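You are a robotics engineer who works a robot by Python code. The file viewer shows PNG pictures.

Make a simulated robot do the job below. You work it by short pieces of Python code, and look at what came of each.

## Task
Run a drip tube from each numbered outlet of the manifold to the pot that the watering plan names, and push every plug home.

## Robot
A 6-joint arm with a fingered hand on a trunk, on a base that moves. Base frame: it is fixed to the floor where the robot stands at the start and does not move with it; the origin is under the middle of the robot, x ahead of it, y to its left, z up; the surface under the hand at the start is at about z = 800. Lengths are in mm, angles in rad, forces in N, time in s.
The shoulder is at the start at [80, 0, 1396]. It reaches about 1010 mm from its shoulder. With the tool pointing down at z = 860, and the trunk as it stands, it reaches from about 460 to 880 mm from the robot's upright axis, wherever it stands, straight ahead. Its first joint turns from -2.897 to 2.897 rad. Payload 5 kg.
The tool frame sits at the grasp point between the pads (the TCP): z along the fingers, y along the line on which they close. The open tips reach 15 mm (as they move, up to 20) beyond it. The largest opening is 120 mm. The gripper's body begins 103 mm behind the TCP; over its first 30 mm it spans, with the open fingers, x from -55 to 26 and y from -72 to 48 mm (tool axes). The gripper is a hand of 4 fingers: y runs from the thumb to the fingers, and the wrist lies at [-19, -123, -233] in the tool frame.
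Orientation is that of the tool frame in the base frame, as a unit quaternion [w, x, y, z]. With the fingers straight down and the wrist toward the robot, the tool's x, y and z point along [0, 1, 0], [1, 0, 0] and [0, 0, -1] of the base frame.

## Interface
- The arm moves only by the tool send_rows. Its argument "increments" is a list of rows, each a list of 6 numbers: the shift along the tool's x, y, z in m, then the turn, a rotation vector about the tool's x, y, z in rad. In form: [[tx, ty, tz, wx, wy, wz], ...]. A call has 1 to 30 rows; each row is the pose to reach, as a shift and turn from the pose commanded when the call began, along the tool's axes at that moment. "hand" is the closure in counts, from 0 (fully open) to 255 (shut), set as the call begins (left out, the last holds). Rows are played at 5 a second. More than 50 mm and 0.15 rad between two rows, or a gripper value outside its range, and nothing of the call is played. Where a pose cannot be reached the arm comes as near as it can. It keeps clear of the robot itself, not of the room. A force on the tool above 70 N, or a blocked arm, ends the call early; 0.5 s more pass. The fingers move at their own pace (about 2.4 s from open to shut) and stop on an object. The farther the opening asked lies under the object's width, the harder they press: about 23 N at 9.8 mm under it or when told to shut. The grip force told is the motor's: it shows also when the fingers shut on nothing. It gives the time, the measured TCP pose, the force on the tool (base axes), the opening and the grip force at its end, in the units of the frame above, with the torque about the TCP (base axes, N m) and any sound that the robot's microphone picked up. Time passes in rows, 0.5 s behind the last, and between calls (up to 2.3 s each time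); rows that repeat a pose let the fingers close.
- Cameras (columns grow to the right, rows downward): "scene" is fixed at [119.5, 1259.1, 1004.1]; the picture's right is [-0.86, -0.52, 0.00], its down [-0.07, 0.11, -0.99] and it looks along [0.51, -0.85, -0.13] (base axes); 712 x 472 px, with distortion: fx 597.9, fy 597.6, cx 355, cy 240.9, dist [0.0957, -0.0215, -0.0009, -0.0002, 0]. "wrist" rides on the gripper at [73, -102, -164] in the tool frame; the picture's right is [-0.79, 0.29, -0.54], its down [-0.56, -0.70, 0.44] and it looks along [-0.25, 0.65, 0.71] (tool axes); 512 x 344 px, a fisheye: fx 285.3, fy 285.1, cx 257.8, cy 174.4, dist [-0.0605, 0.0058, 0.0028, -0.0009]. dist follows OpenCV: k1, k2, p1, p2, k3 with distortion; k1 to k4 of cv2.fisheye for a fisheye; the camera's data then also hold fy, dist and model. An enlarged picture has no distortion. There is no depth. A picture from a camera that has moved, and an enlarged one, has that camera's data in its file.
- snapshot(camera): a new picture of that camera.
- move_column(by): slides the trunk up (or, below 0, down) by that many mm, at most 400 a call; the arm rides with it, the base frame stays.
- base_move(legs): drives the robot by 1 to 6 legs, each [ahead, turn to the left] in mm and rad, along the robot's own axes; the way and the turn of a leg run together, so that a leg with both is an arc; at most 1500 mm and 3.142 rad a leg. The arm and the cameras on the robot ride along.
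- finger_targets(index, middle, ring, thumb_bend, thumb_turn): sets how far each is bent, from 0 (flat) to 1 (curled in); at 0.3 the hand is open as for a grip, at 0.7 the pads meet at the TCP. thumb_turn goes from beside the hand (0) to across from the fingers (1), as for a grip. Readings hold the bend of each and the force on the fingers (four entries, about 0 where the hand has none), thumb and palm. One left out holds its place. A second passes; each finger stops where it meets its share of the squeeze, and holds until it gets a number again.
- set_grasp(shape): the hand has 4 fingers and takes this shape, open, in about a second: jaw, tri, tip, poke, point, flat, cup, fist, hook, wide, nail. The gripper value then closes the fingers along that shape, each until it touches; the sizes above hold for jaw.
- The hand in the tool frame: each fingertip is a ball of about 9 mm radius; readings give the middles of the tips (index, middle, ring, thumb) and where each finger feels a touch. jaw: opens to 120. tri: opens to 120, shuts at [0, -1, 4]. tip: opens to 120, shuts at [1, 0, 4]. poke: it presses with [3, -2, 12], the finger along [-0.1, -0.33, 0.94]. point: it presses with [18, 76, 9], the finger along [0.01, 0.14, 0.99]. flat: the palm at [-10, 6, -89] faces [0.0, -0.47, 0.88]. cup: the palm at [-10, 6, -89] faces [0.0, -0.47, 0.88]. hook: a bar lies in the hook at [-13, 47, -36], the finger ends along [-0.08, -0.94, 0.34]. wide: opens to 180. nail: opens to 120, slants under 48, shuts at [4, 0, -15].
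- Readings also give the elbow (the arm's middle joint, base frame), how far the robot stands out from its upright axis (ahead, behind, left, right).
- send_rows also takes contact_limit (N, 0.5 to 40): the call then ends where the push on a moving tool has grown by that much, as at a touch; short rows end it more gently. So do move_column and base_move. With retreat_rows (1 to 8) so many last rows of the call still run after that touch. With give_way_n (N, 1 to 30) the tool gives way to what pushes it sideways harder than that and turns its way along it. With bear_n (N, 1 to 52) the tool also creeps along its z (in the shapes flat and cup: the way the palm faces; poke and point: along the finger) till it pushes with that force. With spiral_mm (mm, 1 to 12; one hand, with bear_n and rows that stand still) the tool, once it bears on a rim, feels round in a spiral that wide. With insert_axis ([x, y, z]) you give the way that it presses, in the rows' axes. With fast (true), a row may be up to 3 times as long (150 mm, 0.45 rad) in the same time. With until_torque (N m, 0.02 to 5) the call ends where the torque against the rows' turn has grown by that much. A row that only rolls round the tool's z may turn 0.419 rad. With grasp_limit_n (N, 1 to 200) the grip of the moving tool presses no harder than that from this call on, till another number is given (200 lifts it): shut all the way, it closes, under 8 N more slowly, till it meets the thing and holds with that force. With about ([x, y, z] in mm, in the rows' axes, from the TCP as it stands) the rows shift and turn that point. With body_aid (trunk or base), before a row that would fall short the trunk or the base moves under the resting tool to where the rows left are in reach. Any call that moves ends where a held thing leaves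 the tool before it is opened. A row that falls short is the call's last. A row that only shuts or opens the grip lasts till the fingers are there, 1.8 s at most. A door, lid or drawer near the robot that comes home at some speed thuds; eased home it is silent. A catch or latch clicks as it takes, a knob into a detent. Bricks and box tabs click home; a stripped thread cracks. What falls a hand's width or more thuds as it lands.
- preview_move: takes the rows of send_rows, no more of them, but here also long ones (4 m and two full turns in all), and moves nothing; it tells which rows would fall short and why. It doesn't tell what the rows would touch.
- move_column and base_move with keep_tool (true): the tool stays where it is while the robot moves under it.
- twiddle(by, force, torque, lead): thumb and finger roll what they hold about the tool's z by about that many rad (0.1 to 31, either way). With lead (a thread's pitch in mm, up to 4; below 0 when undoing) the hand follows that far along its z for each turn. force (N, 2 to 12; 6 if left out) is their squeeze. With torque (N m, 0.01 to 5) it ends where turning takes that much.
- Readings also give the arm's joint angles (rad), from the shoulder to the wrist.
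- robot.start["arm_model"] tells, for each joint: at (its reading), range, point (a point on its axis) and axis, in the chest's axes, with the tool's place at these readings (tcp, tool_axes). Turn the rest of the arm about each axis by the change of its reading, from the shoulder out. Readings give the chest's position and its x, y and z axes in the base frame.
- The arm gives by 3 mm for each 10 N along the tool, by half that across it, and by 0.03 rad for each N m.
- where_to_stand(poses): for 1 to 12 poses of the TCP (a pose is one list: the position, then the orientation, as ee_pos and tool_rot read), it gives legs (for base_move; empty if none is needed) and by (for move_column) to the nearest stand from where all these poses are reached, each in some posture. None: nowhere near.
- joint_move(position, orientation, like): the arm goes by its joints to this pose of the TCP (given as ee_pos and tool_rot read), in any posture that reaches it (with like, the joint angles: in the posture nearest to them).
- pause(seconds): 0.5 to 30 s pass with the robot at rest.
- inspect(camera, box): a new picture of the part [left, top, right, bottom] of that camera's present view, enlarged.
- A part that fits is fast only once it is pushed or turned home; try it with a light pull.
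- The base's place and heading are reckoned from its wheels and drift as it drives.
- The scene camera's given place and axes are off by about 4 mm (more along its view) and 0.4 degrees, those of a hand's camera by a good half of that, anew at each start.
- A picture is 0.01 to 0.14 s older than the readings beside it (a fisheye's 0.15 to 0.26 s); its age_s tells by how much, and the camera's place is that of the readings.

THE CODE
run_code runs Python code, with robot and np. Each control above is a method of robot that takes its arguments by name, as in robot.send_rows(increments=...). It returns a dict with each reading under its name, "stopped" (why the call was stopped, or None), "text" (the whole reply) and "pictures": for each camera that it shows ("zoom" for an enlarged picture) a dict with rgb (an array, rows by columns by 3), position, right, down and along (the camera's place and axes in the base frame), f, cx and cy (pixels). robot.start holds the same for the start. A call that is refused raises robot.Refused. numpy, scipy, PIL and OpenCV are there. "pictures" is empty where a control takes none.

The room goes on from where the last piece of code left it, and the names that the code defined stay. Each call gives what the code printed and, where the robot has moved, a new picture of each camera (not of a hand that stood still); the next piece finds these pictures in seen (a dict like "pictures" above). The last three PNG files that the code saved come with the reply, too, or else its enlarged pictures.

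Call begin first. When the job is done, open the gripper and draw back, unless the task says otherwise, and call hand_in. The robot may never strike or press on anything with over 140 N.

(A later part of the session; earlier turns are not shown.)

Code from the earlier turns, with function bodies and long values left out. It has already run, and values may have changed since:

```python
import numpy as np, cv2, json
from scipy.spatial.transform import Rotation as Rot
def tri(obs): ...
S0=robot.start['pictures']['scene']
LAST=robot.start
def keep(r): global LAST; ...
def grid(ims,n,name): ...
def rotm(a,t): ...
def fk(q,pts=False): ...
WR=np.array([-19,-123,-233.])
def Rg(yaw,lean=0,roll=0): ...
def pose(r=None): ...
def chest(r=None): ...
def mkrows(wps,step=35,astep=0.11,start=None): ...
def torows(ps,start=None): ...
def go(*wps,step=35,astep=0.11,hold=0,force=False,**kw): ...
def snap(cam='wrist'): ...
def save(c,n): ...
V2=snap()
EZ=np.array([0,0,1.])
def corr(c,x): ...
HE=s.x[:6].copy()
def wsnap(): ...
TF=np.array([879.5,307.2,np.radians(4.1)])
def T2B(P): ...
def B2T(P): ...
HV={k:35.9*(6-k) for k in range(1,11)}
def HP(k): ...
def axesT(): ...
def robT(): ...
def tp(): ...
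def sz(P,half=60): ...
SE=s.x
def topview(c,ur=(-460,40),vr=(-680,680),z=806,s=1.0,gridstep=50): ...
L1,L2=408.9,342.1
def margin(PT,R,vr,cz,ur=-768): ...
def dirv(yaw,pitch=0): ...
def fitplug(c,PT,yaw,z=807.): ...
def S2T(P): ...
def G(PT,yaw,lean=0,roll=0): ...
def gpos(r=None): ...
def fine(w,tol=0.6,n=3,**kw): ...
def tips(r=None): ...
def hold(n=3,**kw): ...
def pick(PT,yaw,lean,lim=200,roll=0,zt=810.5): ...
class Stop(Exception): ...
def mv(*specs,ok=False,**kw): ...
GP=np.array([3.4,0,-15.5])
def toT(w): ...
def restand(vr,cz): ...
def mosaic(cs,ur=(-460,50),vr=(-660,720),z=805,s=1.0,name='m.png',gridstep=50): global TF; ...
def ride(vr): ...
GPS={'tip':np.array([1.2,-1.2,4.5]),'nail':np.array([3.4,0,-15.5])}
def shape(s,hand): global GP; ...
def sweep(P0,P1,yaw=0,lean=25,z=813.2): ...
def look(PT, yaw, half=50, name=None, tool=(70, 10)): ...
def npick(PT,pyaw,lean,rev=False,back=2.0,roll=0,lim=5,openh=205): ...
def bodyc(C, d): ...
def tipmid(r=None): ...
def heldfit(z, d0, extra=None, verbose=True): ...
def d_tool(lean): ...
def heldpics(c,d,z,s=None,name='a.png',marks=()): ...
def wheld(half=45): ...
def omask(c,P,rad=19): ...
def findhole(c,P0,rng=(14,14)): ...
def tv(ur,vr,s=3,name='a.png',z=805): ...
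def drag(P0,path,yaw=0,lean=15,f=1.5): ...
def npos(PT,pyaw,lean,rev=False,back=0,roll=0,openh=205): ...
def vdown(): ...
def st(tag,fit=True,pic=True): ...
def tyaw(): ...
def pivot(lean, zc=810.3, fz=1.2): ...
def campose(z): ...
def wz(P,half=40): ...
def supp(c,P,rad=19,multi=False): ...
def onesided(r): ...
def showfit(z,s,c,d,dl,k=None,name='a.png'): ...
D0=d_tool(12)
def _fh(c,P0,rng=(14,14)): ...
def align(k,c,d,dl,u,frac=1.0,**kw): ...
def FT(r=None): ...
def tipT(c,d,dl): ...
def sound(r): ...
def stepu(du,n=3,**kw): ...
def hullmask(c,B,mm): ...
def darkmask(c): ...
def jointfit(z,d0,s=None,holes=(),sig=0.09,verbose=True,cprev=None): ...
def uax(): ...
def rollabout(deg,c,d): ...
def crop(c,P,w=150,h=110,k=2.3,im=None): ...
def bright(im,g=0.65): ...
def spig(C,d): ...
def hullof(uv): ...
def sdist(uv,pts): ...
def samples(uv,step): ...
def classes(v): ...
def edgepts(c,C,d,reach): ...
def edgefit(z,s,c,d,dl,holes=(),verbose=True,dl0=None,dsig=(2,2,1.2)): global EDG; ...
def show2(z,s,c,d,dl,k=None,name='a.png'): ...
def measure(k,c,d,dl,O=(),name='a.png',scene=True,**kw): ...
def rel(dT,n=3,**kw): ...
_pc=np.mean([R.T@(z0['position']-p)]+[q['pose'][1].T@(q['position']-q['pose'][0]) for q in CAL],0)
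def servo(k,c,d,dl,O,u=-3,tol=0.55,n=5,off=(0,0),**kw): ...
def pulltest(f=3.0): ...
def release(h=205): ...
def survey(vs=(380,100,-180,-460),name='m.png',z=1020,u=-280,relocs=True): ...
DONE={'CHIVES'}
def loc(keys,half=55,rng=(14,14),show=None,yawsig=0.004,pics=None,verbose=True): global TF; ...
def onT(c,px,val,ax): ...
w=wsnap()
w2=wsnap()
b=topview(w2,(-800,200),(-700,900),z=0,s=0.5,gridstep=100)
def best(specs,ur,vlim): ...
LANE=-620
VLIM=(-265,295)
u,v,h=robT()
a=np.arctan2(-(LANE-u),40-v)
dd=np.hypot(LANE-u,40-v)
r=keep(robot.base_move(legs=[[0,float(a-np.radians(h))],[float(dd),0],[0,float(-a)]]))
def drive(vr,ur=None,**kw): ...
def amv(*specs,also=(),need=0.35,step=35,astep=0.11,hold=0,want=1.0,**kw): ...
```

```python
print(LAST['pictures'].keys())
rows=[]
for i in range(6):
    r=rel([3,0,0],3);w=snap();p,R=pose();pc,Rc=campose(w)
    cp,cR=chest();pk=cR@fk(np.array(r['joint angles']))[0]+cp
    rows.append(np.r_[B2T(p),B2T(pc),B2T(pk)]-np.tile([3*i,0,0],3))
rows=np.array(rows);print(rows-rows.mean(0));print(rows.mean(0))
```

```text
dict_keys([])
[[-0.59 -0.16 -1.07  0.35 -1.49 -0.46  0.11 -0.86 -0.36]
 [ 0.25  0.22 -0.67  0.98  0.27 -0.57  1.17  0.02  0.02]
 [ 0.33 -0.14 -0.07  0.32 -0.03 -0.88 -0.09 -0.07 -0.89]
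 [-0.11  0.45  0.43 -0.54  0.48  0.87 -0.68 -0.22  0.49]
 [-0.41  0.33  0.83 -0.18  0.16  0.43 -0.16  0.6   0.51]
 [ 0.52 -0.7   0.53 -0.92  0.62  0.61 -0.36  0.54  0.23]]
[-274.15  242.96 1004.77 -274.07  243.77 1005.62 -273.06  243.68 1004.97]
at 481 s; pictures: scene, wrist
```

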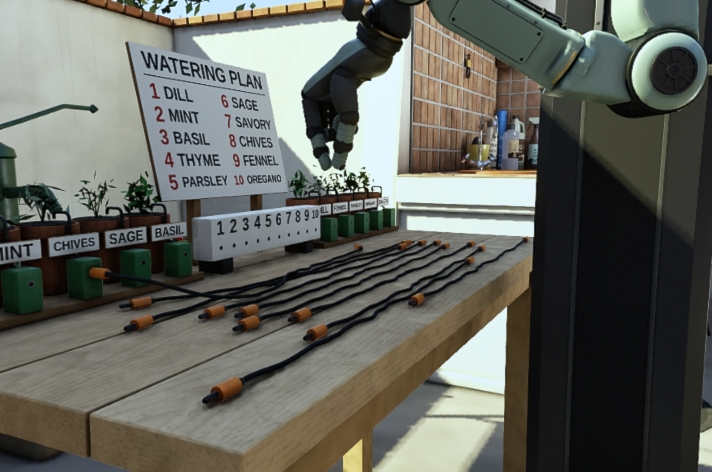

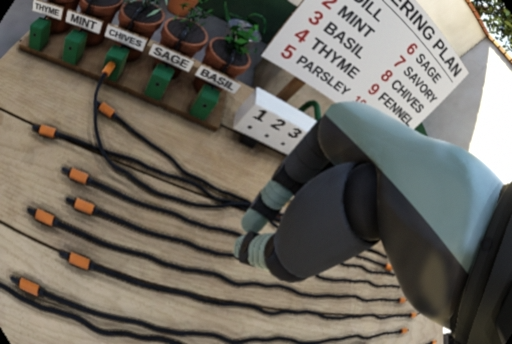

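```python
def tpose(): return campose(snap())
def fine(w,tol=0.9,n=2,**kw):
    for i in range(n):
        p,R=tpose()
        if np.linalg.norm(p-w[0])<tol: break
        rel((w[0]-p)@rotm(EZ,TF[2]),2)
def look(PT,yaw,half=50,name=None,also=()):
    # view a lying plug from nearly the pinch pose
    Q=np.array(PT[:2])-35*dirv(np.radians(yaw))[:2];Q[0]=min(Q[0],-80)
    amv(([*Q,880],yaw,0),hold=3,also=also)
    z=wz(T2B([PT[0],PT[1],807]),half);P,y,e,im=fitplug(z,PT,yaw)
    if name: save(im,name)
    return P,y,im
def grab(P,y,back=2.5,lean=32,relook=True,need=0.2):
    global D0
    if LAST['shape']!='nail' or abs(LAST['opening']-23)>2.5: shape('nail',205)
    Q=np.array(P[:2])-back*dirv(np.radians(y))[:2];low=[([*Q,810],y,0),([*Q,812],y,lean),([*Q,850],y,lean)]
    amv(([*Q,872],y,0),also=low,hold=3,need=need)
    z=wz(T2B([P[0],P[1],807]),40);P2,y2,e,im=fitplug(z,P,y)
    if e<0.45 and np.linalg.norm(P2[:2]-P[:2])<15: P,y=P2,y2
    else: save(im,'a.png');raise Stop('plug not seen well')
    Q=np.array(P[:2])-back*dirv(np.radians(y))[:2]
    mv(([*Q,832],y,0),hold=2,step=15);fine(G([*Q,832],y,0))
    r=rel([0,0,-17],0,step=5,contact_limit=4)
    if r['stopped']: raise Stop('early touch %s'%gpos())
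    r=hold(9,bear_n=3,insert_axis=vdown());print('bear',tips()[:,2],r['mean force'],r['finger forces'])
    if tips()[:,2].mean()>813: raise Stop('tips too high')
    r=hold(9,bear_n=3,insert_axis=vdown(),hand=255,grasp_limit_n=5);print('shut',r['opening'],r['grip_force'],tips()[:,2],r['mean force'])
    if not 7.8<r['opening']<13: raise Stop('poor pinch')
    zc=tips()[:,2].mean()
    rel([0,0,2.5],1);hold(3,hand=255,grasp_limit_n=7)
    pivot(lean,zc=zc+2.6)
    hold(3,hand=255,grasp_limit_n=12);hold(4,hand=255,grasp_limit_n=200)
    r=rel([0,0,24],2,step=8)
    if r['stopped']: raise Stop(r['stopped'])
    D0=d_tool(lean-12);z=wheld();c,d,dl=jointfit(z,D0,None,verbose=False);c,d,dl=edgefit(z,None,c,d,dl);show2(z,None,c,d,dl,None,'g.png')
    print('held',r['opening'],r['grip_force'])
    return c,d,y
amv(([-200,-100,950],20,0))
shape('nail',205)
amv(([-100,-180,885],-44,0),also=[([-76,-205,810],-44,0),([-76,-205,812],-44,32)],hold=3,need=0.5)
O=loc(['DILL','FENNEL'],half=45)
c,d,y=grab([-76.5,-205.5],-44)
```

```text
stand [-618.44   38.58   -0.56] 1448.6
Traceback (most recent call last):
  File "code63", line 42, in <module>
    amv(([-100,-180,885],-44,0),also=[([-76,-205,810],-44,0),([-76,-205,812],-44,32)],hold=3,need=0.5)
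    ~~~^^^^^^^^^^^^^^^^^^^^^^^^^^^^^^^^^^^^^^^^^^^^^^^^^^^^^^^^^^^^^^^^^^^^^^^^^^^^^^^^^^^^^^^^^^^^^^^
  File "code61", line 26, in amv
    if nb<2: raise Stop('out of reach')
             ^^^^^^^^^^^^^^^^^^^^^^^^^^
Stop: out of reach
at 493 s; pictures: scene, wrist
```

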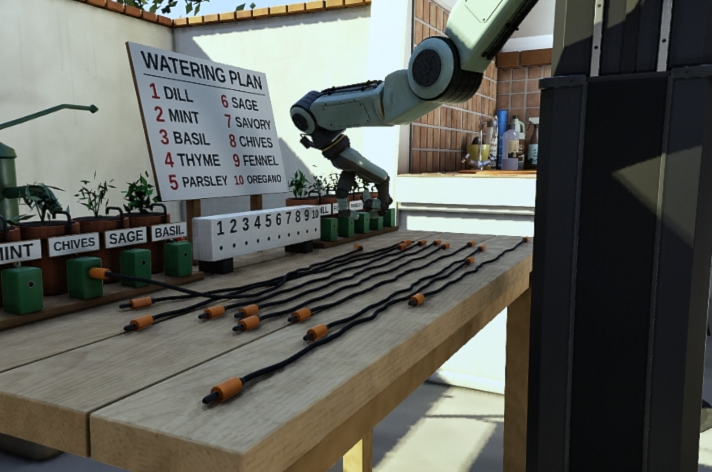

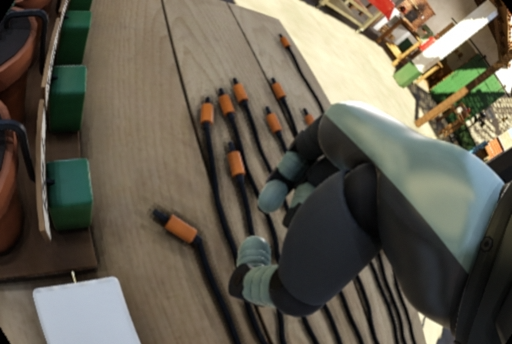

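```python
Sx=corr(S0,SE);Vx=corr(V2,HE)
for n,o in dict(bl=[(Sx,(160,200)),(Vx,(233,62))],tr=[(Sx,(266,72)),(Vx,(500,126))]).items():
    Pq,e=tri(o);print(n,S2T(Pq),np.round(e,1))
def camclear(w):
    q=B2T(w[0]+w[1]@_pc)
    if q[0]<-12: return True
    if -150<q[1]<185: return q[2]>945 and q[0]<42
    return (q[2]>1012 and q[0]<48) or (q[2]>975 and q[0]<8)
_go=go
def go(*wps,step=35,astep=0.11,hold=0,force=False,**kw):
    if not force:
        for w in mkrows(wps,step,astep):
            if not camclear(w) and B2T(w[0]+w[1]@_pc)[0]>B2T(pose()[0]+pose()[1]@_pc)[0]-1: raise Stop('camera too near %s'%B2T(w[0]+w[1]@_pc))
    return _go(*wps,step=step,astep=astep,hold=hold,force=force,**kw)
def drag(P0,path,yaw=0,lean=10,f=1.5,turn=0):
    if LAST['shape']!='tip' or LAST['opening']>8: shape('tip',250)
    amv(([P0[0],P0[1],870],yaw,lean),([P0[0],P0[1],838],yaw,lean),also=[([*P,820],yaw+t,lean) for P in [P0]+path for t in (0,turn)],hold=2);fine(G([*P0,838],yaw,lean))
    r=rel([0,0,-12],0,step=4,contact_limit=3)
    ax=vdown()
    r=hold(12,bear_n=f,insert_axis=ax);print('on',gpos(),r['mean force'])
    p,R=pose();g=p+R@GP;w=[]
    for i,Q in enumerate(path):
        R1=rotm(EZ,np.radians(turn*(i+1)/len(path)))@R;w.append((g+T2B([*Q,0])-T2B([*P0,0])-R1@GP,R1))
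    ps=mkrows(w,6,0.05)
    while ps:
        st=pose();part,ps=ps[:30],ps[30:]
        r=keep(robot.send_rows(increments=torows([(np.r_[q[:2],st[0][2]],Rq) for q,Rq in part],st),bear_n=f,insert_axis=vdown()))
    print('end',gpos(),r['force'],r['stopped'])
    r=rel([0,0,45],0,step=15)
    if r['stopped']: rel([0,0,870-gpos()[2]],0,step=15)
print(gpos(),B2T(pose()[0]+pose()[1]@_pc))
amv(([-130,-190,900],10,10),([-110,-230,890],46,10),hold=2)
shape('tip',250);O=loc(['DILL',9],half=45)
z=wz(T2B([-76,-205,807]),50);P,y,e,im=fitplug(z,[-76,-205],-44)
drag(tuple(P[:2]),[(P[0]-4,P[1]+12)],yaw=y+90,turn=42)
amv(([-110,-230,890],60,10),hold=3)
z=wz(T2B([-80,-195,807]),50);P,y,e,im=fitplug(z,[-80,-195],-10)
grid([im,tv((-200,0),(-300,-60),s=2.5,name=None)],2,'a.png')
```

```text
bl [ 97.3  213.98 929.61] [6.3 6.3]
tr [ 134.14 -160.98 1197.85] [6. 6.]
[-101.3  -180.04  884.8 ] [  19.62 -154.73 1033.07]
loc ['DILL', 8, 9] shift [ 2.35 -1.78] yaw 4.8 maxres 0.3
plug [ -77.96 -204.83  807.  ] yaw -43.6 rms 0.22
on [-118.3  -209.22  853.78] [0.06, 0.04, 0.11]
end [-119.74 -210.7   852.88] [0.6, 0.3, 0.4] None
plug [ -78.06 -204.66  807.  ] yaw -43.7 rms 0.24
at 509 s; pictures: scene, wrist, a.png
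```

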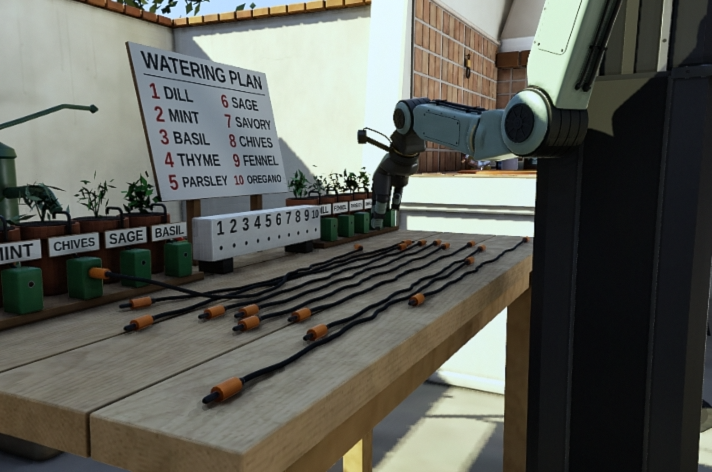

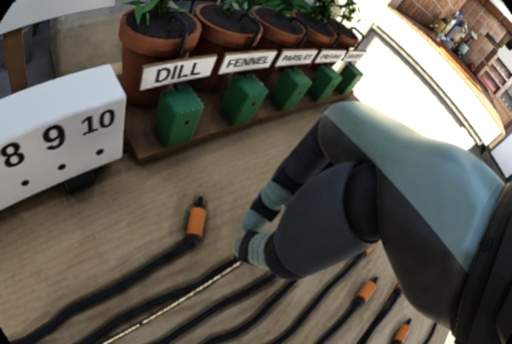

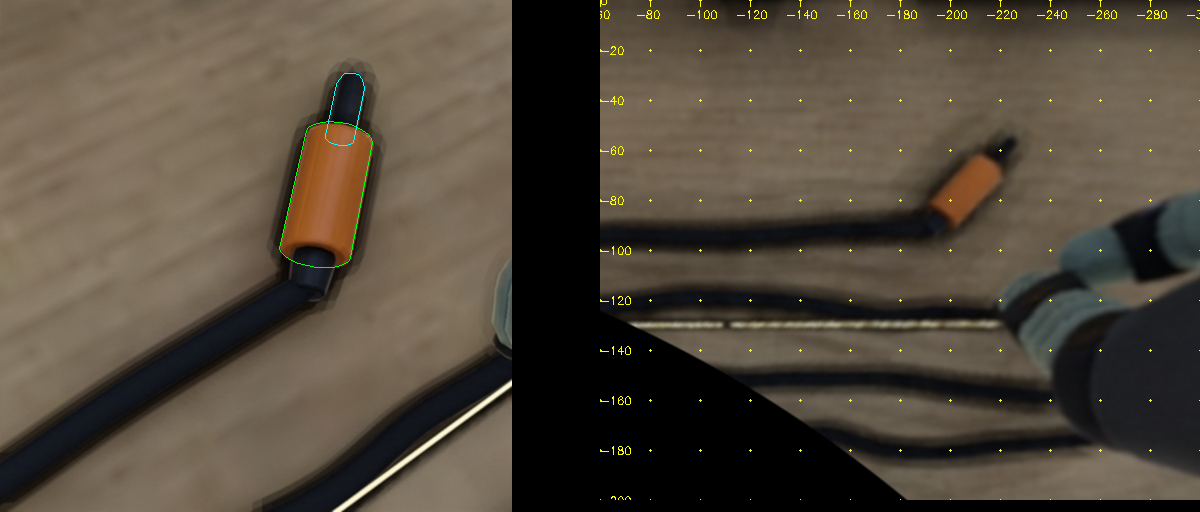

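```python
print(LAST['text']);print(gpos(),tyaw(),GP,robT());p,R=tpose();print(B2T(p),tp(),np.degrees(Rot.from_matrix(R.T@pose()[1]).as_rotvec()))
print(toT(pose())[1]);print(Rg(60,10))
print(robot.preview_move(increments=torows([G([-78,-205,850],46,10)]))['text'])
```

```text
time: 509.2
ee_pos: [771.6, 94.3, 866.7]
tool_rot: [-0.025, 0.947, 0.31, 0.084]
force: [-0.4, -0.6, -0.2]
ft_torque: [0.0, 0.0, -0.01]
opening: 0.3
grip_force: 0.0
shape: tip
bend: [0.67, 0.93, 0.95, 0.69, 1.0]
finger forces: [0.1, 0.1, 0.0, 0.1, 0.1, 0.1]
fingertips: [[1.1, 11.5, 5.8], [-11.3, -4.4, -55.6], [-33.1, -8.1, -65.5], [-0.3, -11.1, 4.3]]
joint angles: [2.149, 0.209, 0.0, 1.573, -0.138, -1.126, 0.506]
elbow: [353.9, 322.7, 1060.4]
out of reach, approached as far as the arm can: row 1 (row 1: the arm would meet the robot's body; short by 7.0 mm and 0.105 rad)
joints allow a turn about the tool's z of: [2.094, 0.0]
trunk travel left (down, up): [-725.0, 115.0]
robot x, y, heading: [251.4, 304.9, 1.644]
stands out: [296.0, 320.0, 338.0, 537.0]
chest position: [251.4, 302.8, 1448.6]
chest axes: [[-0.0716, 0.9974, 0.0001], [-0.9974, -0.0716, 0.0002], [0.0002, -0.0001, 1.0]]
[-118.6  -210.31  862.47] 31.42438037526332 [ 1.2 -1.2  4.5] [-620.4    41.08   -0.61]
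[-119.46 -211.62  867.1 ] [-119.66 -212.34  866.7 ] [-0.19  0.05  0.11]
[[ 0.84  0.52  0.15]
 [ 0.51 -0.85  0.09]
 [ 0.17  0.   -0.98]]
[[ 0.49  0.87  0.09]
 [ 0.85 -0.5   0.15]
 [ 0.17  0.   -0.98]]
would fall short: row 1 (row 1: the arm would meet the robot's body; short by 43.0 mm and 0.244 rad; no clear posture reaches the last pose from here; it does with the base -100.0 mm ahead and 0.0 to the left; it does with the tool turned by [-0.157, -0.209, -0.052] rad about the base axes; with body_aid the robot looks for a place from which the rows are in reach)
fingertips at the last pose, as now bent (base frame): [[823.0, 100.0, 848.0], [797.0, 91.0, 906.0], [779.0, 75.0, 911.0], [804.0, 112.0, 849.0]]
at 509 s; pictures: scene, wrist
```

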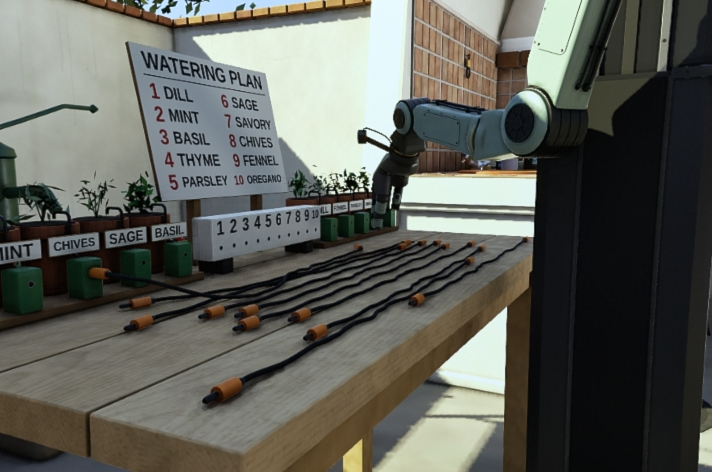

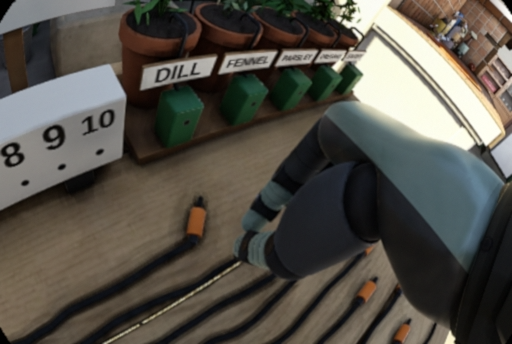

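```python
cp,cR=chest()
for j2,j4 in ((0.0,1.7),(0.3,1.4),(0.6,1.0),(0.9,0.6)):
    s=''
    for j1 in (1.95,2.05,2.1,2.15,2.2,2.3,2.4):
        q=np.array([j1,j2,0,j4,-0.14,-1.2,0.5]);p,R=fk(q)
        t=robot.preview_move(increments=torows([(cR@p+cp,cR@R)]))['text']
        s+=f' {j1}:'+('body' if 'body' in t.split('with body_aid')[0] else 'short' if 'would fall short' in t else 'ok')
    print(j2,s)
```

```text
0.0  1.95:ok 2.05:ok 2.1:ok 2.15:body 2.2:body 2.3:body 2.4:body
0.3  1.95:ok 2.05:ok 2.1:body 2.15:body 2.2:body 2.3:body 2.4:body
0.6  1.95:body 2.05:body 2.1:body 2.15:body 2.2:body 2.3:body 2.4:body
0.9  1.95:body 2.05:body 2.1:body 2.15:body 2.2:body 2.3:body 2.4:body
at 509 s; pictures: scene, wrist
```

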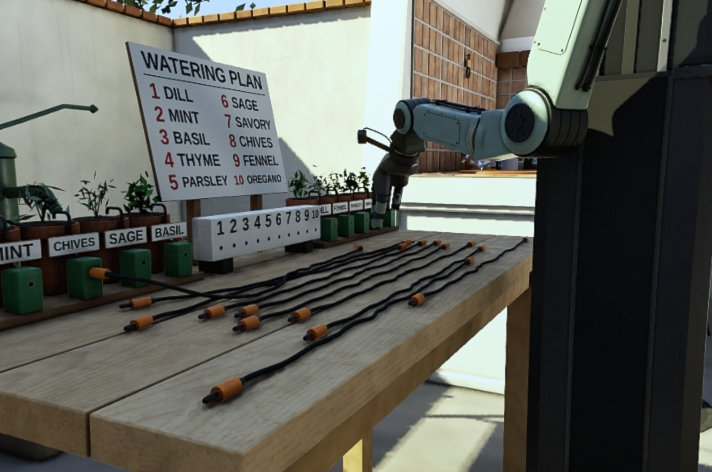

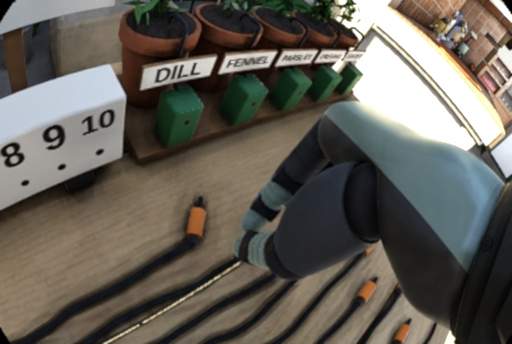

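```python
drive(-140,keep_tool=True);print(robT(),LAST['joint angles'],gpos())
amv(([-150,-200,950],50,10),hold=1);print(LAST['joint angles'],LAST['chest position'])
cp,cR=chest()
for j2,j4 in ((0.0,1.7),(0.3,1.4),(0.6,1.0),(0.9,0.6)):
    s=''
    for j1 in (1.8,1.9,1.95,2.0,2.05,2.1,2.15,2.2,2.3):
        q0=np.array(LAST['joint angles']);qa=np.array([1.7,j2,0,j4,-0.14,-1.2,0.5]);qb=qa.copy();qb[0]=j1
        qs=[q0+(qa-q0)*t for t in np.linspace(0.2,1,5)]+[qa+(qb-qa)*t for t in np.linspace(0.2,1,5)]
        t=robot.preview_move(increments=torows([(cR@fk(q)[0]+cp,cR@fk(q)[1]) for q in qs]))['text']
        s+=f' {j1}:'+('body' if "robot's body" in t else 'short' if 'would fall short' in t else 'ok')
    print(j2,s)
```

```text
[-622.64 -146.79   -0.49] [1.754, 0.04, 0.0, 1.785, -0.375, -1.267, 0.894] [-118.41 -211.63  861.57]
[1.866, 0.007, 0.0, 2.094, -0.099, -1.445, 0.428] [265.5, 121.3, 1450.1]
0.0  1.8:ok 1.9:ok 1.95:ok 2.0:ok 2.05:ok 2.1:ok 2.15:ok 2.2:body 2.3:body
0.3  1.8:ok 1.9:ok 1.95:ok 2.0:ok 2.05:ok 2.1:ok 2.15:body 2.2:body 2.3:body
0.6  1.8:ok 1.9:ok 1.95:ok 2.0:ok 2.05:ok 2.1:ok 2.15:ok 2.2:body 2.3:body
0.9  1.8:ok 1.9:ok 1.95:ok 2.0:ok 2.05:ok 2.1:ok 2.15:ok 2.2:body 2.3:body
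at 515 s; pictures: scene, wrist
```

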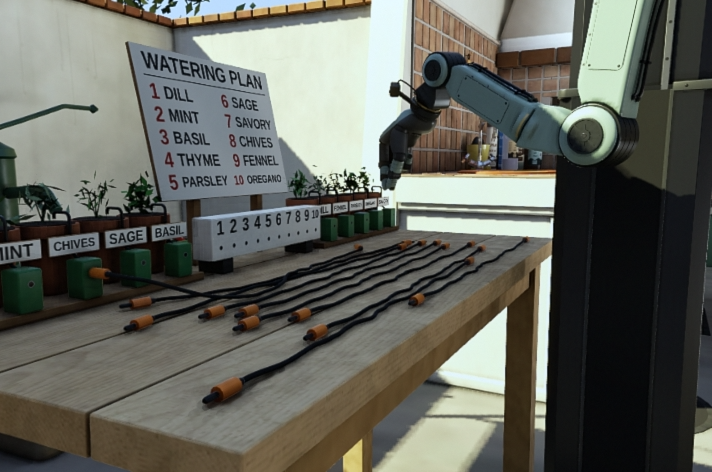

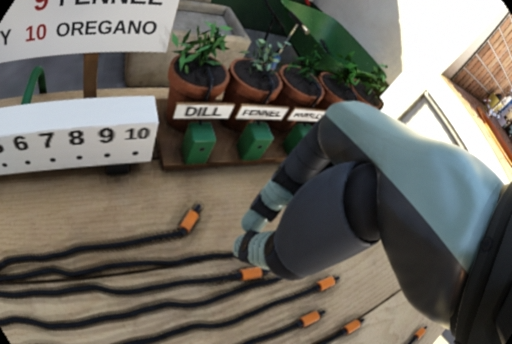

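```python
_margin0=margin
def margin(PT,R,vr,cz,ur=-620):
    W=np.array(PT,float)+R@WR;du=W[0]-ur;dv=W[1]-(vr+80);h=W[2]-cz
    r=np.hypot(du,dv);D=np.clip(np.hypot(r,h),100,750.9);a=np.arctan2(r,-h)-np.arccos((L1**2+D**2-L2**2)/(2*L1*D))
    j1=np.pi/2-np.arctan2(dv,du)+np.radians(HEAD)
    ex=np.where(a<0,80+L1*np.sin(a)*np.cos(j1),80)
    return np.minimum.reduce([_margin0(PT,R,vr,cz,ur),(2.1-j1)/0.06,(ex-20)/20])
HEAD=0.0
def keep(r):
    global LAST
    LAST=r
    if 'out of reach' in r['text']: raise Stop([l for l in r['text'].split('\n') if 'out of reach' in l][0])
    return r
def peek(PT,yaw,tool=None,half=50,also=()):
    tool=tool or (60,10)
    amv(([min(PT[0]-25,-100),PT[1]-25,890],*tool),hold=3,also=also)
    z=wz(T2B([PT[0],PT[1],807]),half);return fitplug(z,PT,yaw)
amv(([-110,-230,890],46,10),hold=3);O=loc(['DILL',9],half=45)
P,y,e,im=fitplug(wz(T2B([-78,-205,807]),50),[-78,-205],-44)
drag(tuple(P[:2]),[(P[0]-4,P[1]+12)],yaw=y+90,turn=42)
P,y,e,im=peek([-80,-195],-10)
grid([im,tv((-200,0),(-300,-60),s=2.5,name=None)],2,'a.png')
```

```text
loc ['DILL', 8, 9, 10] shift [ 0.58 -0.12] yaw 4.87 maxres 0.2
plug [ -77.54 -204.55  807.  ] yaw -43.9 rms 0.21
on [ -77.11 -201.96  826.08] [-0.18, -0.16, 1.69]
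end [ -81.33 -190.16  820.68] [0.1, -0.3, -0.7] None
plug [ -75.05 -203.78  807.  ] yaw -43.9 rms 0.21
at 528 s; pictures: scene, wrist, a.png
```

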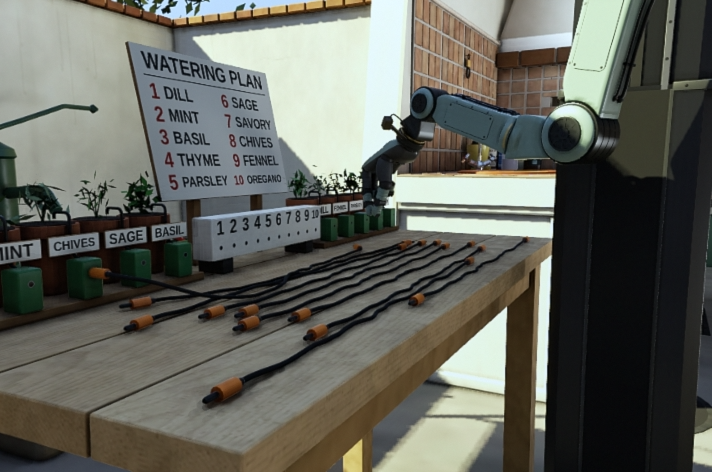

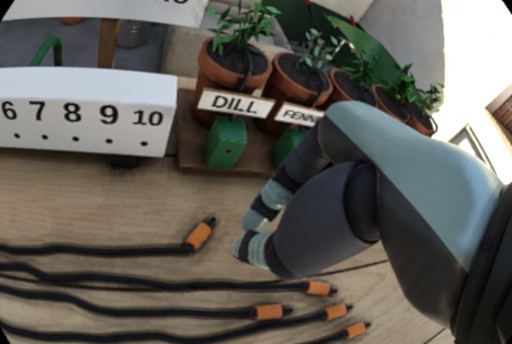

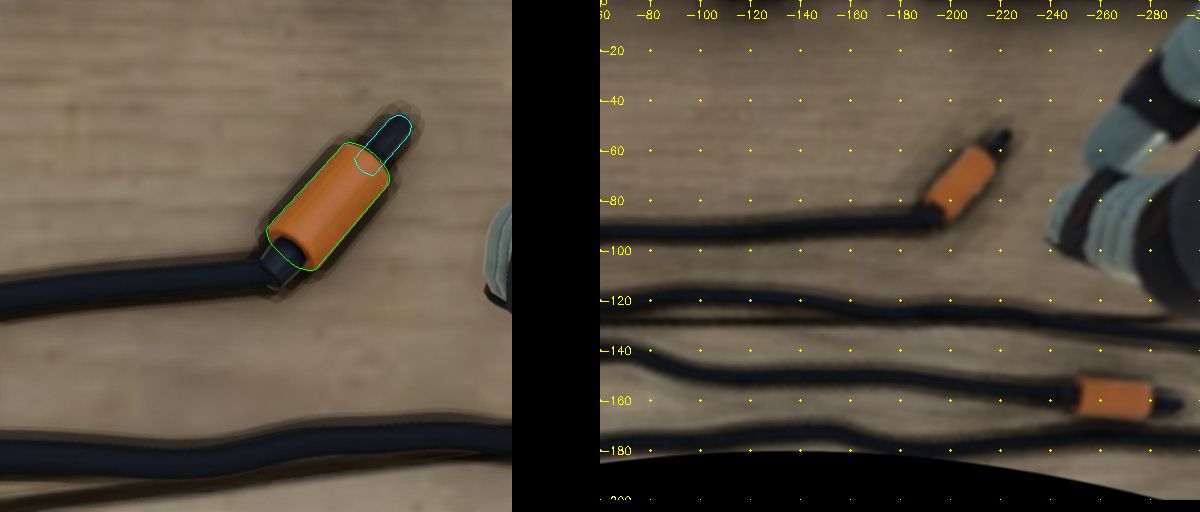

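```python
def camclear(w):
    q=B2T(w[0]+w[1]@_pc)
    if q[0]<-12: return True
    if -150<q[1]<185: return q[2]>945 and q[0]<55
    return (q[2]>1012 and q[0]<48) or (q[2]>975 and q[0]<8)
drag(tuple(P[:2]),[(P[0]-10,P[1]+55)],yaw=y+90,f=2.0)
P,y,e,im=peek([-86,-150],-44)
grid([im,tv((-200,0),(-260,20),s=2.5,name=None)],2,'a.png')
```

```text
on [ -75.34 -205.35  825.28] [-0.15, 0.05, 2.3]
end [ -86.47 -148.61  821.07] [0.7, -0.9, 0.4] None
plug [ -91.31 -174.72  807.  ] yaw 16.3 rms 0.39
at 538 s; pictures: scene, wrist, a.png
```

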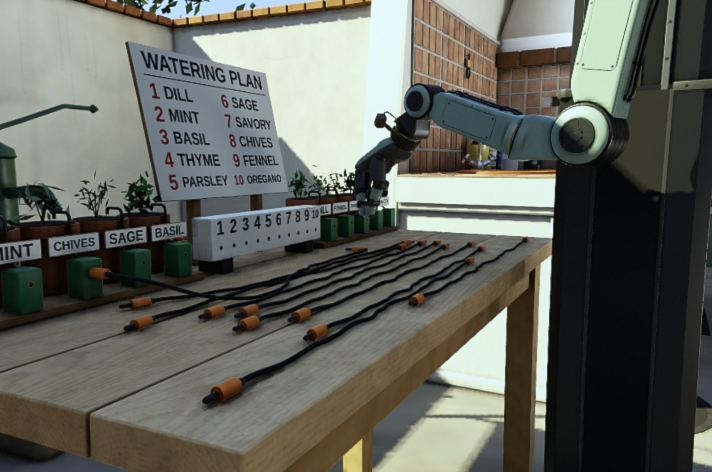

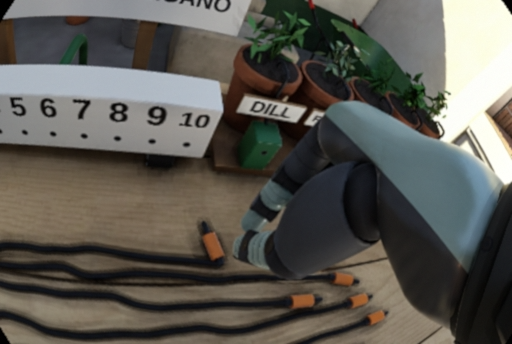

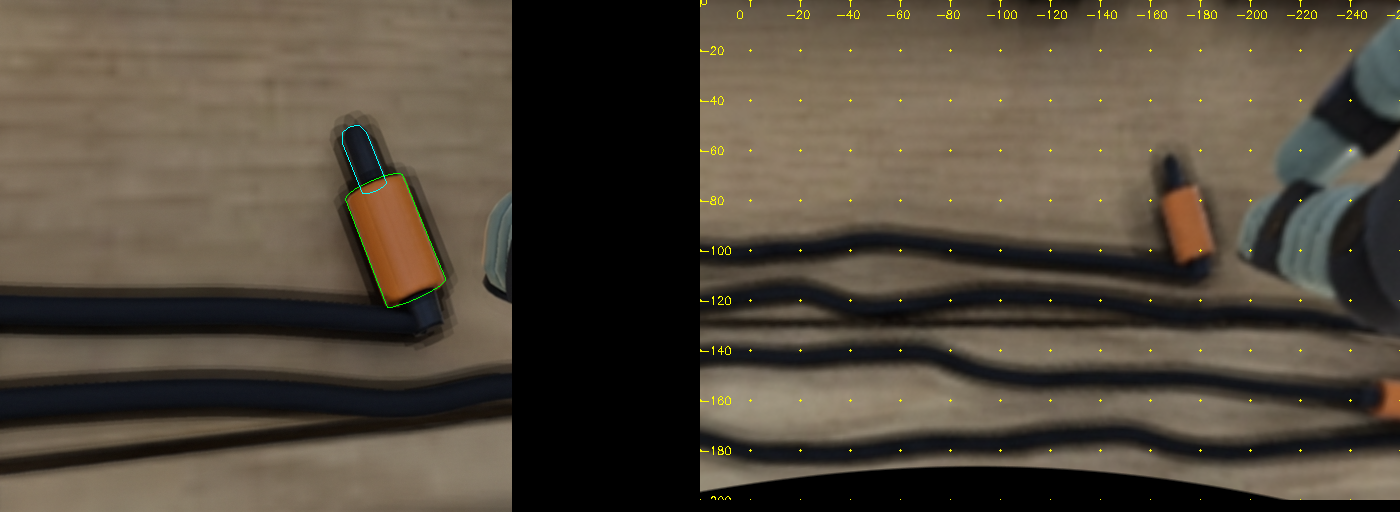

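```python
sweep((-68,-146),(-68,-175),yaw=90,lean=10,z=814)
P,y,e,im=peek([-90,-187],-20);O=loc(['DILL',9],half=45)
P,y,e,im=fitplug(wz(T2B(P),50),P,y)
grid([im,tv((-200,0),(-260,20),s=2.5,name=None)],2,'a.png')
```

```text
sweep from [ -68.07 -145.87  814.08] [0.04, -0.03, -0.25]
to [ -68.19 -174.36  813.48] [-0.3, 1.1, 0.6]
plug [ -92.49 -190.22  807.  ] yaw -22.8 rms 0.21
loc ['DILL', 8, 9, 10] shift [ 1.03 -2.21] yaw 4.91 maxres 0.7
plug [ -93.33 -187.89  807.  ] yaw -22.9 rms 0.19
at 548 s; pictures: scene, wrist, a.png
```

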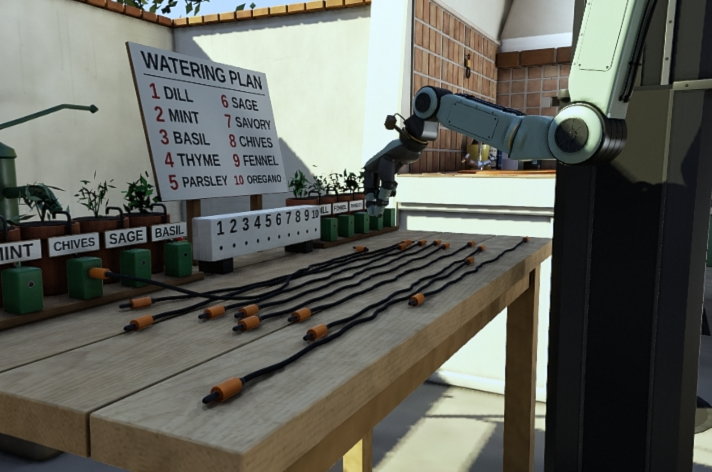

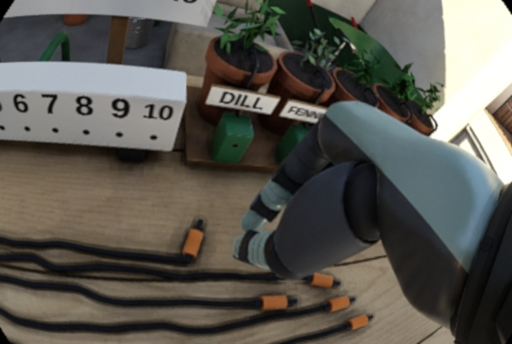

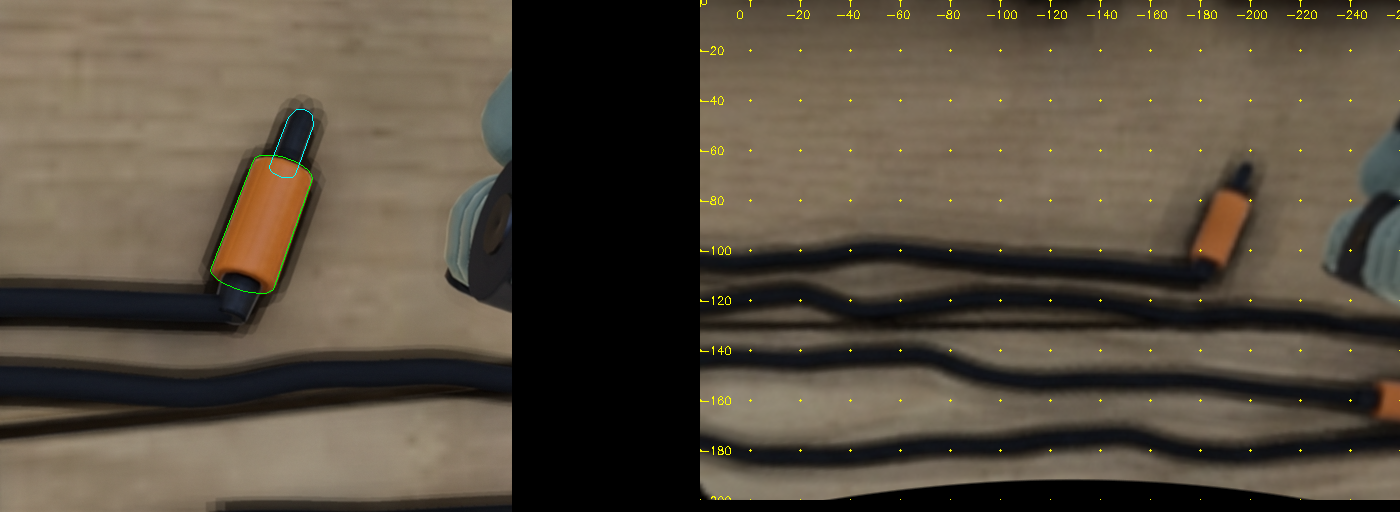

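```python
amv(([-120,-190,900],10,5))
c,d,y=grab(P,y,lean=30)
save(sz(T2B(gpos())),'a.png');print(robT(),LAST['chest position'])
```

```text
plug [ -94.59 -185.26  807.  ] yaw -23.1 rms 0.10
bear [809.31 811.19] [0.37, -0.18, 1.34] [3.3, 0.0, 0.0, 0.1, 0.0, 0.0]
shut 9.8 4.9 [807.58 809.74] [-0.2, -0.41, 2.42]
pivot [812.18 813.  ] [-0.53, -0.28, 2.88]
edge: plug-tips [ 0.95 -0.48  4.39] ahead 2.1 rel 14.9/-1.9 | yaw -21.1 pitch 15.1 tipT [ -66.27 -192.99  841.17] dl [0. 0. 0.] n [(68, 50)] cost 10.0
held 6.5 22.8
[-623.88 -143.11   -0.6 ] [265.4, 121.2, 1450.1]
at 571 s; pictures: scene, wrist, g.png, a.png
```

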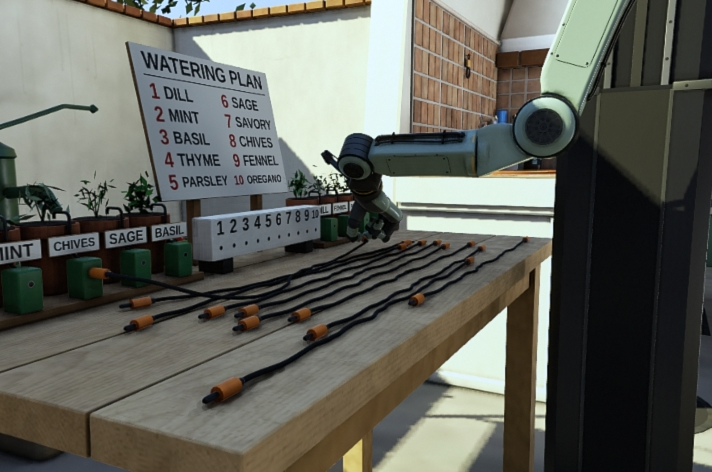

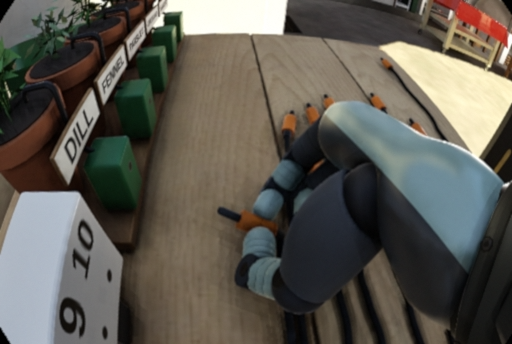

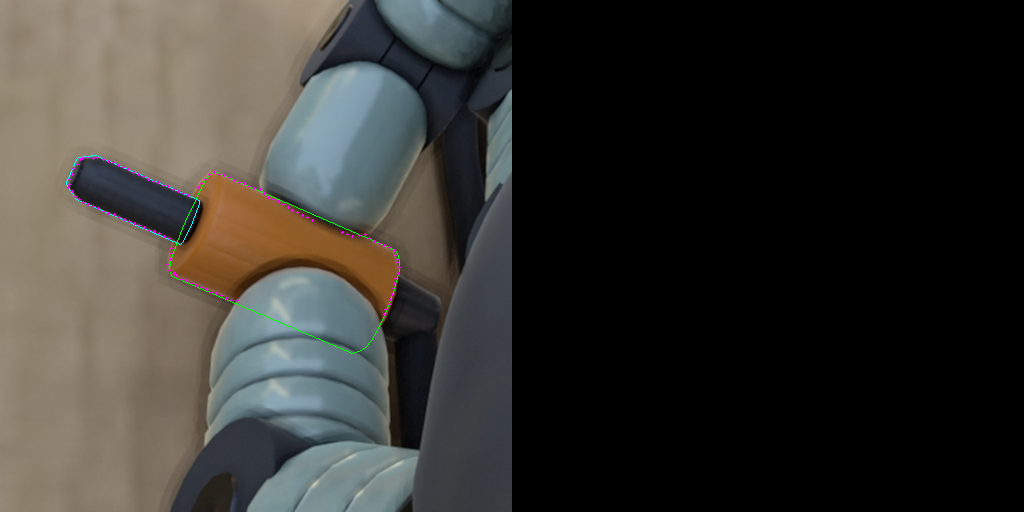

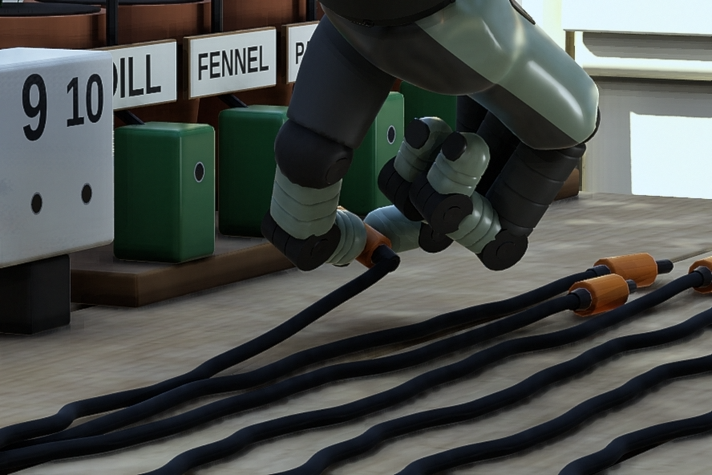

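```python
def rellean(d): return np.degrees(np.arcsin(d[2]))
def near(k,n=3):
    ks=sorted([j for j in HV if j not in DONE],key=lambda j:abs(HV[j]-HV[k]))
    return ks[:n]
def align(k,c,d,dl,u,frac=1.0,**kw):
    eu,ev=axesT();p,R=pose();w=R@d;ax=np.cross(w,eu)
    R1=Rot.from_rotvec(frac*ax/np.linalg.norm(ax)*np.arcsin(min(1,np.linalg.norm(ax)))).as_matrix()@R
    tgt=(HP(k)+dl+u*eu-R1@(c+29*d),R1)
    r=go(tgt,step=10,astep=0.04,hold=2,contact_limit=5,**kw)
    if r['stopped']: raise Stop(r['stopped'])
def approach(k,c,d,via=(),roll=30,u0=-95,z0=858,scene=True):
    l=rellean(d)
    amv(*via,([u0,HV[k],z0],0,l,roll),also=[([-10,HV[k],853],0,l+j,roll) for j in(-4,4)],need=0.6,want=1.5,step=22,astep=0.08,hold=3)
    O=loc([k],half=50,rng=(15,15))
    if not O:
        zs=[wz(HP(j),45) for j in near(k,3)];O=loc(None,pics=zs,rng=(16,16),show='b.png')
        if not O: raise Stop('no holes seen')
    c,d,dl=measure(k,c,d,np.zeros(3),O,name='b.png',scene=scene)
    align(k,c,d,dl,-12)
    c,d,dl=measure(k,c,d,dl,O,name='b.png',scene=scene)
    if abs(np.degrees(np.arccos((pose()[1]@d)@axesT()[0])))>3: align(k,c,d,dl,-7)
    c,d,dl,t=servo(k,c,d,dl,O,scene=scene,name='a.png')
    return c,d,dl,O,t
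def push(k,c,d,dl,t,depth=None,fmax=21):
    # t: tip place at the start. returns 'snap', 'parked' or 'blocked'
    u=t[0];log=[];p0=tpose()[0]
    for i in range(26):
        r=rel([2 if FT()[0]>-6 else 1.5,0,0],2);f=FT();u=t[0]+(tpose()[0]-p0)@axesT()[0];log.append('%.1f:%.1f'%(u,-f[0]))
        if any('snap' in s or 'click' in s for s in sound(r)): print(' '.join(log),f,sound(r));return 'snap'
        if sound(r): print(sound(r))
        if r['stopped']: raise Stop(r['stopped'])
        if u<4.5 and f[0]<-3.8 or f[0]<-fmax or np.hypot(f[1],f[2])>9: print(' '.join(log),f);return 'blocked'
        if depth and u>depth: print(' '.join(log),f);return 'parked'
    print(' '.join(log));return 'long'
c,d,dl,O,t=approach(10,c,d,via=[([-100,-170,850],-10,22,15)])
```

```text
loc [9, 10] shift [-0.63  2.46] yaw 4.9 maxres 0.1
edge: plug-tips [ 1.17 -0.98  3.92] ahead 1.7 rel 5.8/-8.3 | yaw 2.6 pitch 11.9 tipT [ -63.4  -142.03  863.43] dl [-0.27 -0.09  0.56] n [(71, 46), (43, 39)] cost 21.3
edge: plug-tips [ 0.88 -0.56  4.54] ahead 1.5 rel 6.6/-8.5 | yaw 0.7 pitch -0.9 tipT [ -12.97 -142.94  849.76] dl [ 0.19  0.12 -0.19] n [(69, 46), (40, 37)] cost 18.4
edge: plug-tips [ 0.89 -0.64  4.49] ahead 1.5 rel 6.5/-8.3 | yaw 0.5 pitch -0.9 tipT [ -12.96 -143.    849.78] dl [ 0.2   0.13 -0.26] n [(69, 47), (39, 37)] cost 17.5
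edge: plug-tips [ 1.19 -0.97  4.13] ahead 1.8 rel 6.9/-7.6 | yaw 0.2 pitch -1.5 tipT [  -1.75 -143.92  851.9 ] dl [ 0.15  0.1  -0.18] n [(73, 12), (43, 13)] cost 14.2
edge: plug-tips [ 0.96 -0.81  4.59] ahead 1.5 rel 5.0/-11.0 | yaw 2.2 pitch 1.8 tipT [  -2.91 -144.02  852.16] dl [ 0.32  0.19 -0.16] n [(65, 17), (42, 16)] cost 13.8
edge: plug-tips [ 1.92 -1.3   3.68] ahead 2.4 rel 5.1/-10.5 | yaw 1.9 pitch 1.4 tipT [  -3.38 -142.78  851.38] dl [-0.57 -0.25  0.99] n [(65, 16), (43, 14)] cost 13.8
edge: plug-tips [ 1.54 -0.99  4.21] ahead 2.0 rel 4.9/-10.1 | yaw 1.3 pitch 1.5 tipT [  -2.44 -143.94  851.09] dl [-0.23 -0.08  0.58] n [(68, 12), (44, 14)] cost 14.0
at 580 s; pictures: scene, wrist, b.png, a.png
```

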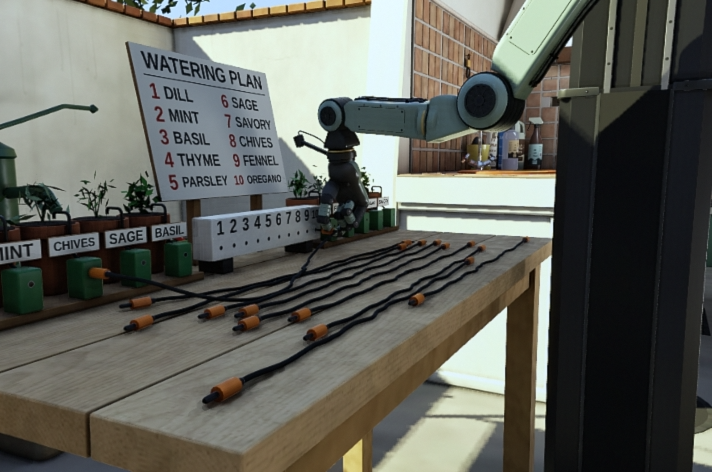

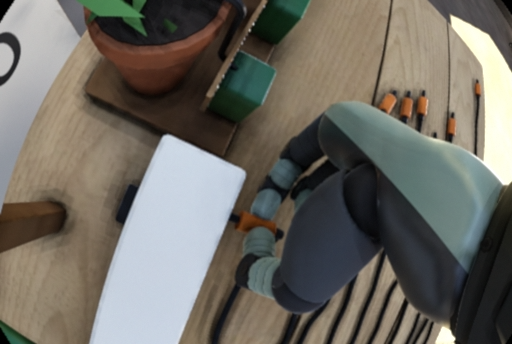

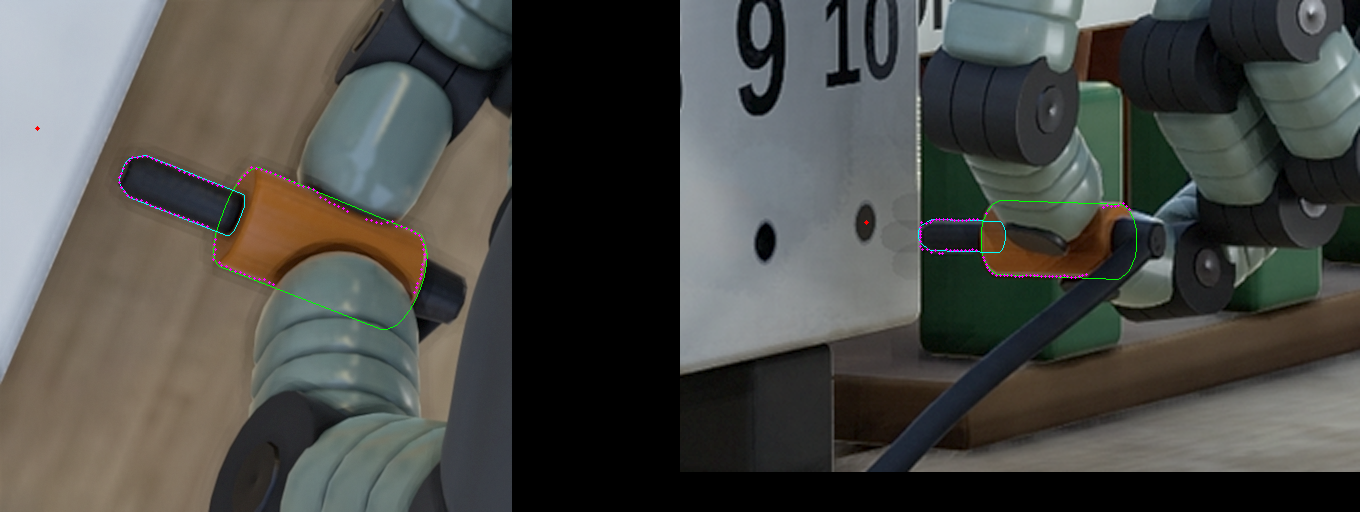

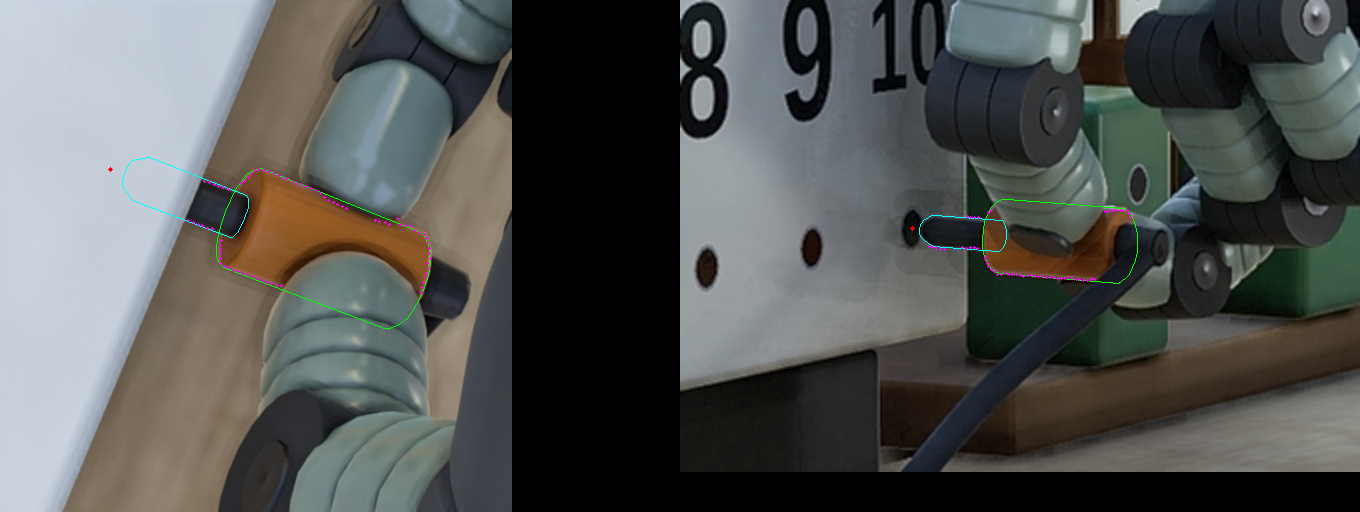

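```python
res_=push(10,c,d,dl,t,depth=8.5);print(res_)
c,d,dl=measure(10,c,d,dl,O,name='b.png')
if res_=='parked':
    release();DONE.add(10)
    amv(([-130,-190,920],50,10,0),hold=3)
    grid([wz(HP(10)-20*axesT()[0],50),sz(HP(10))],2,'a.png')
```

```text
1.1:0.3 1.4:-0.5 4.1:0.6 5.4:1.8 6.2:3.3 10.0:3.3 [-3.34  1.14  0.61]
parked
edge: plug-tips [ 1.61 -0.55  4.41] ahead 2.1 rel 5.1/-9.7 | yaw 1.1 pitch 1.1 tipT [   9.64 -144.33  850.89] dl [0.22 0.18 0.59] n [(33, 0), (43, 18)] cost 11.1
at 592 s; pictures: scene, wrist, b.png, a.png
```

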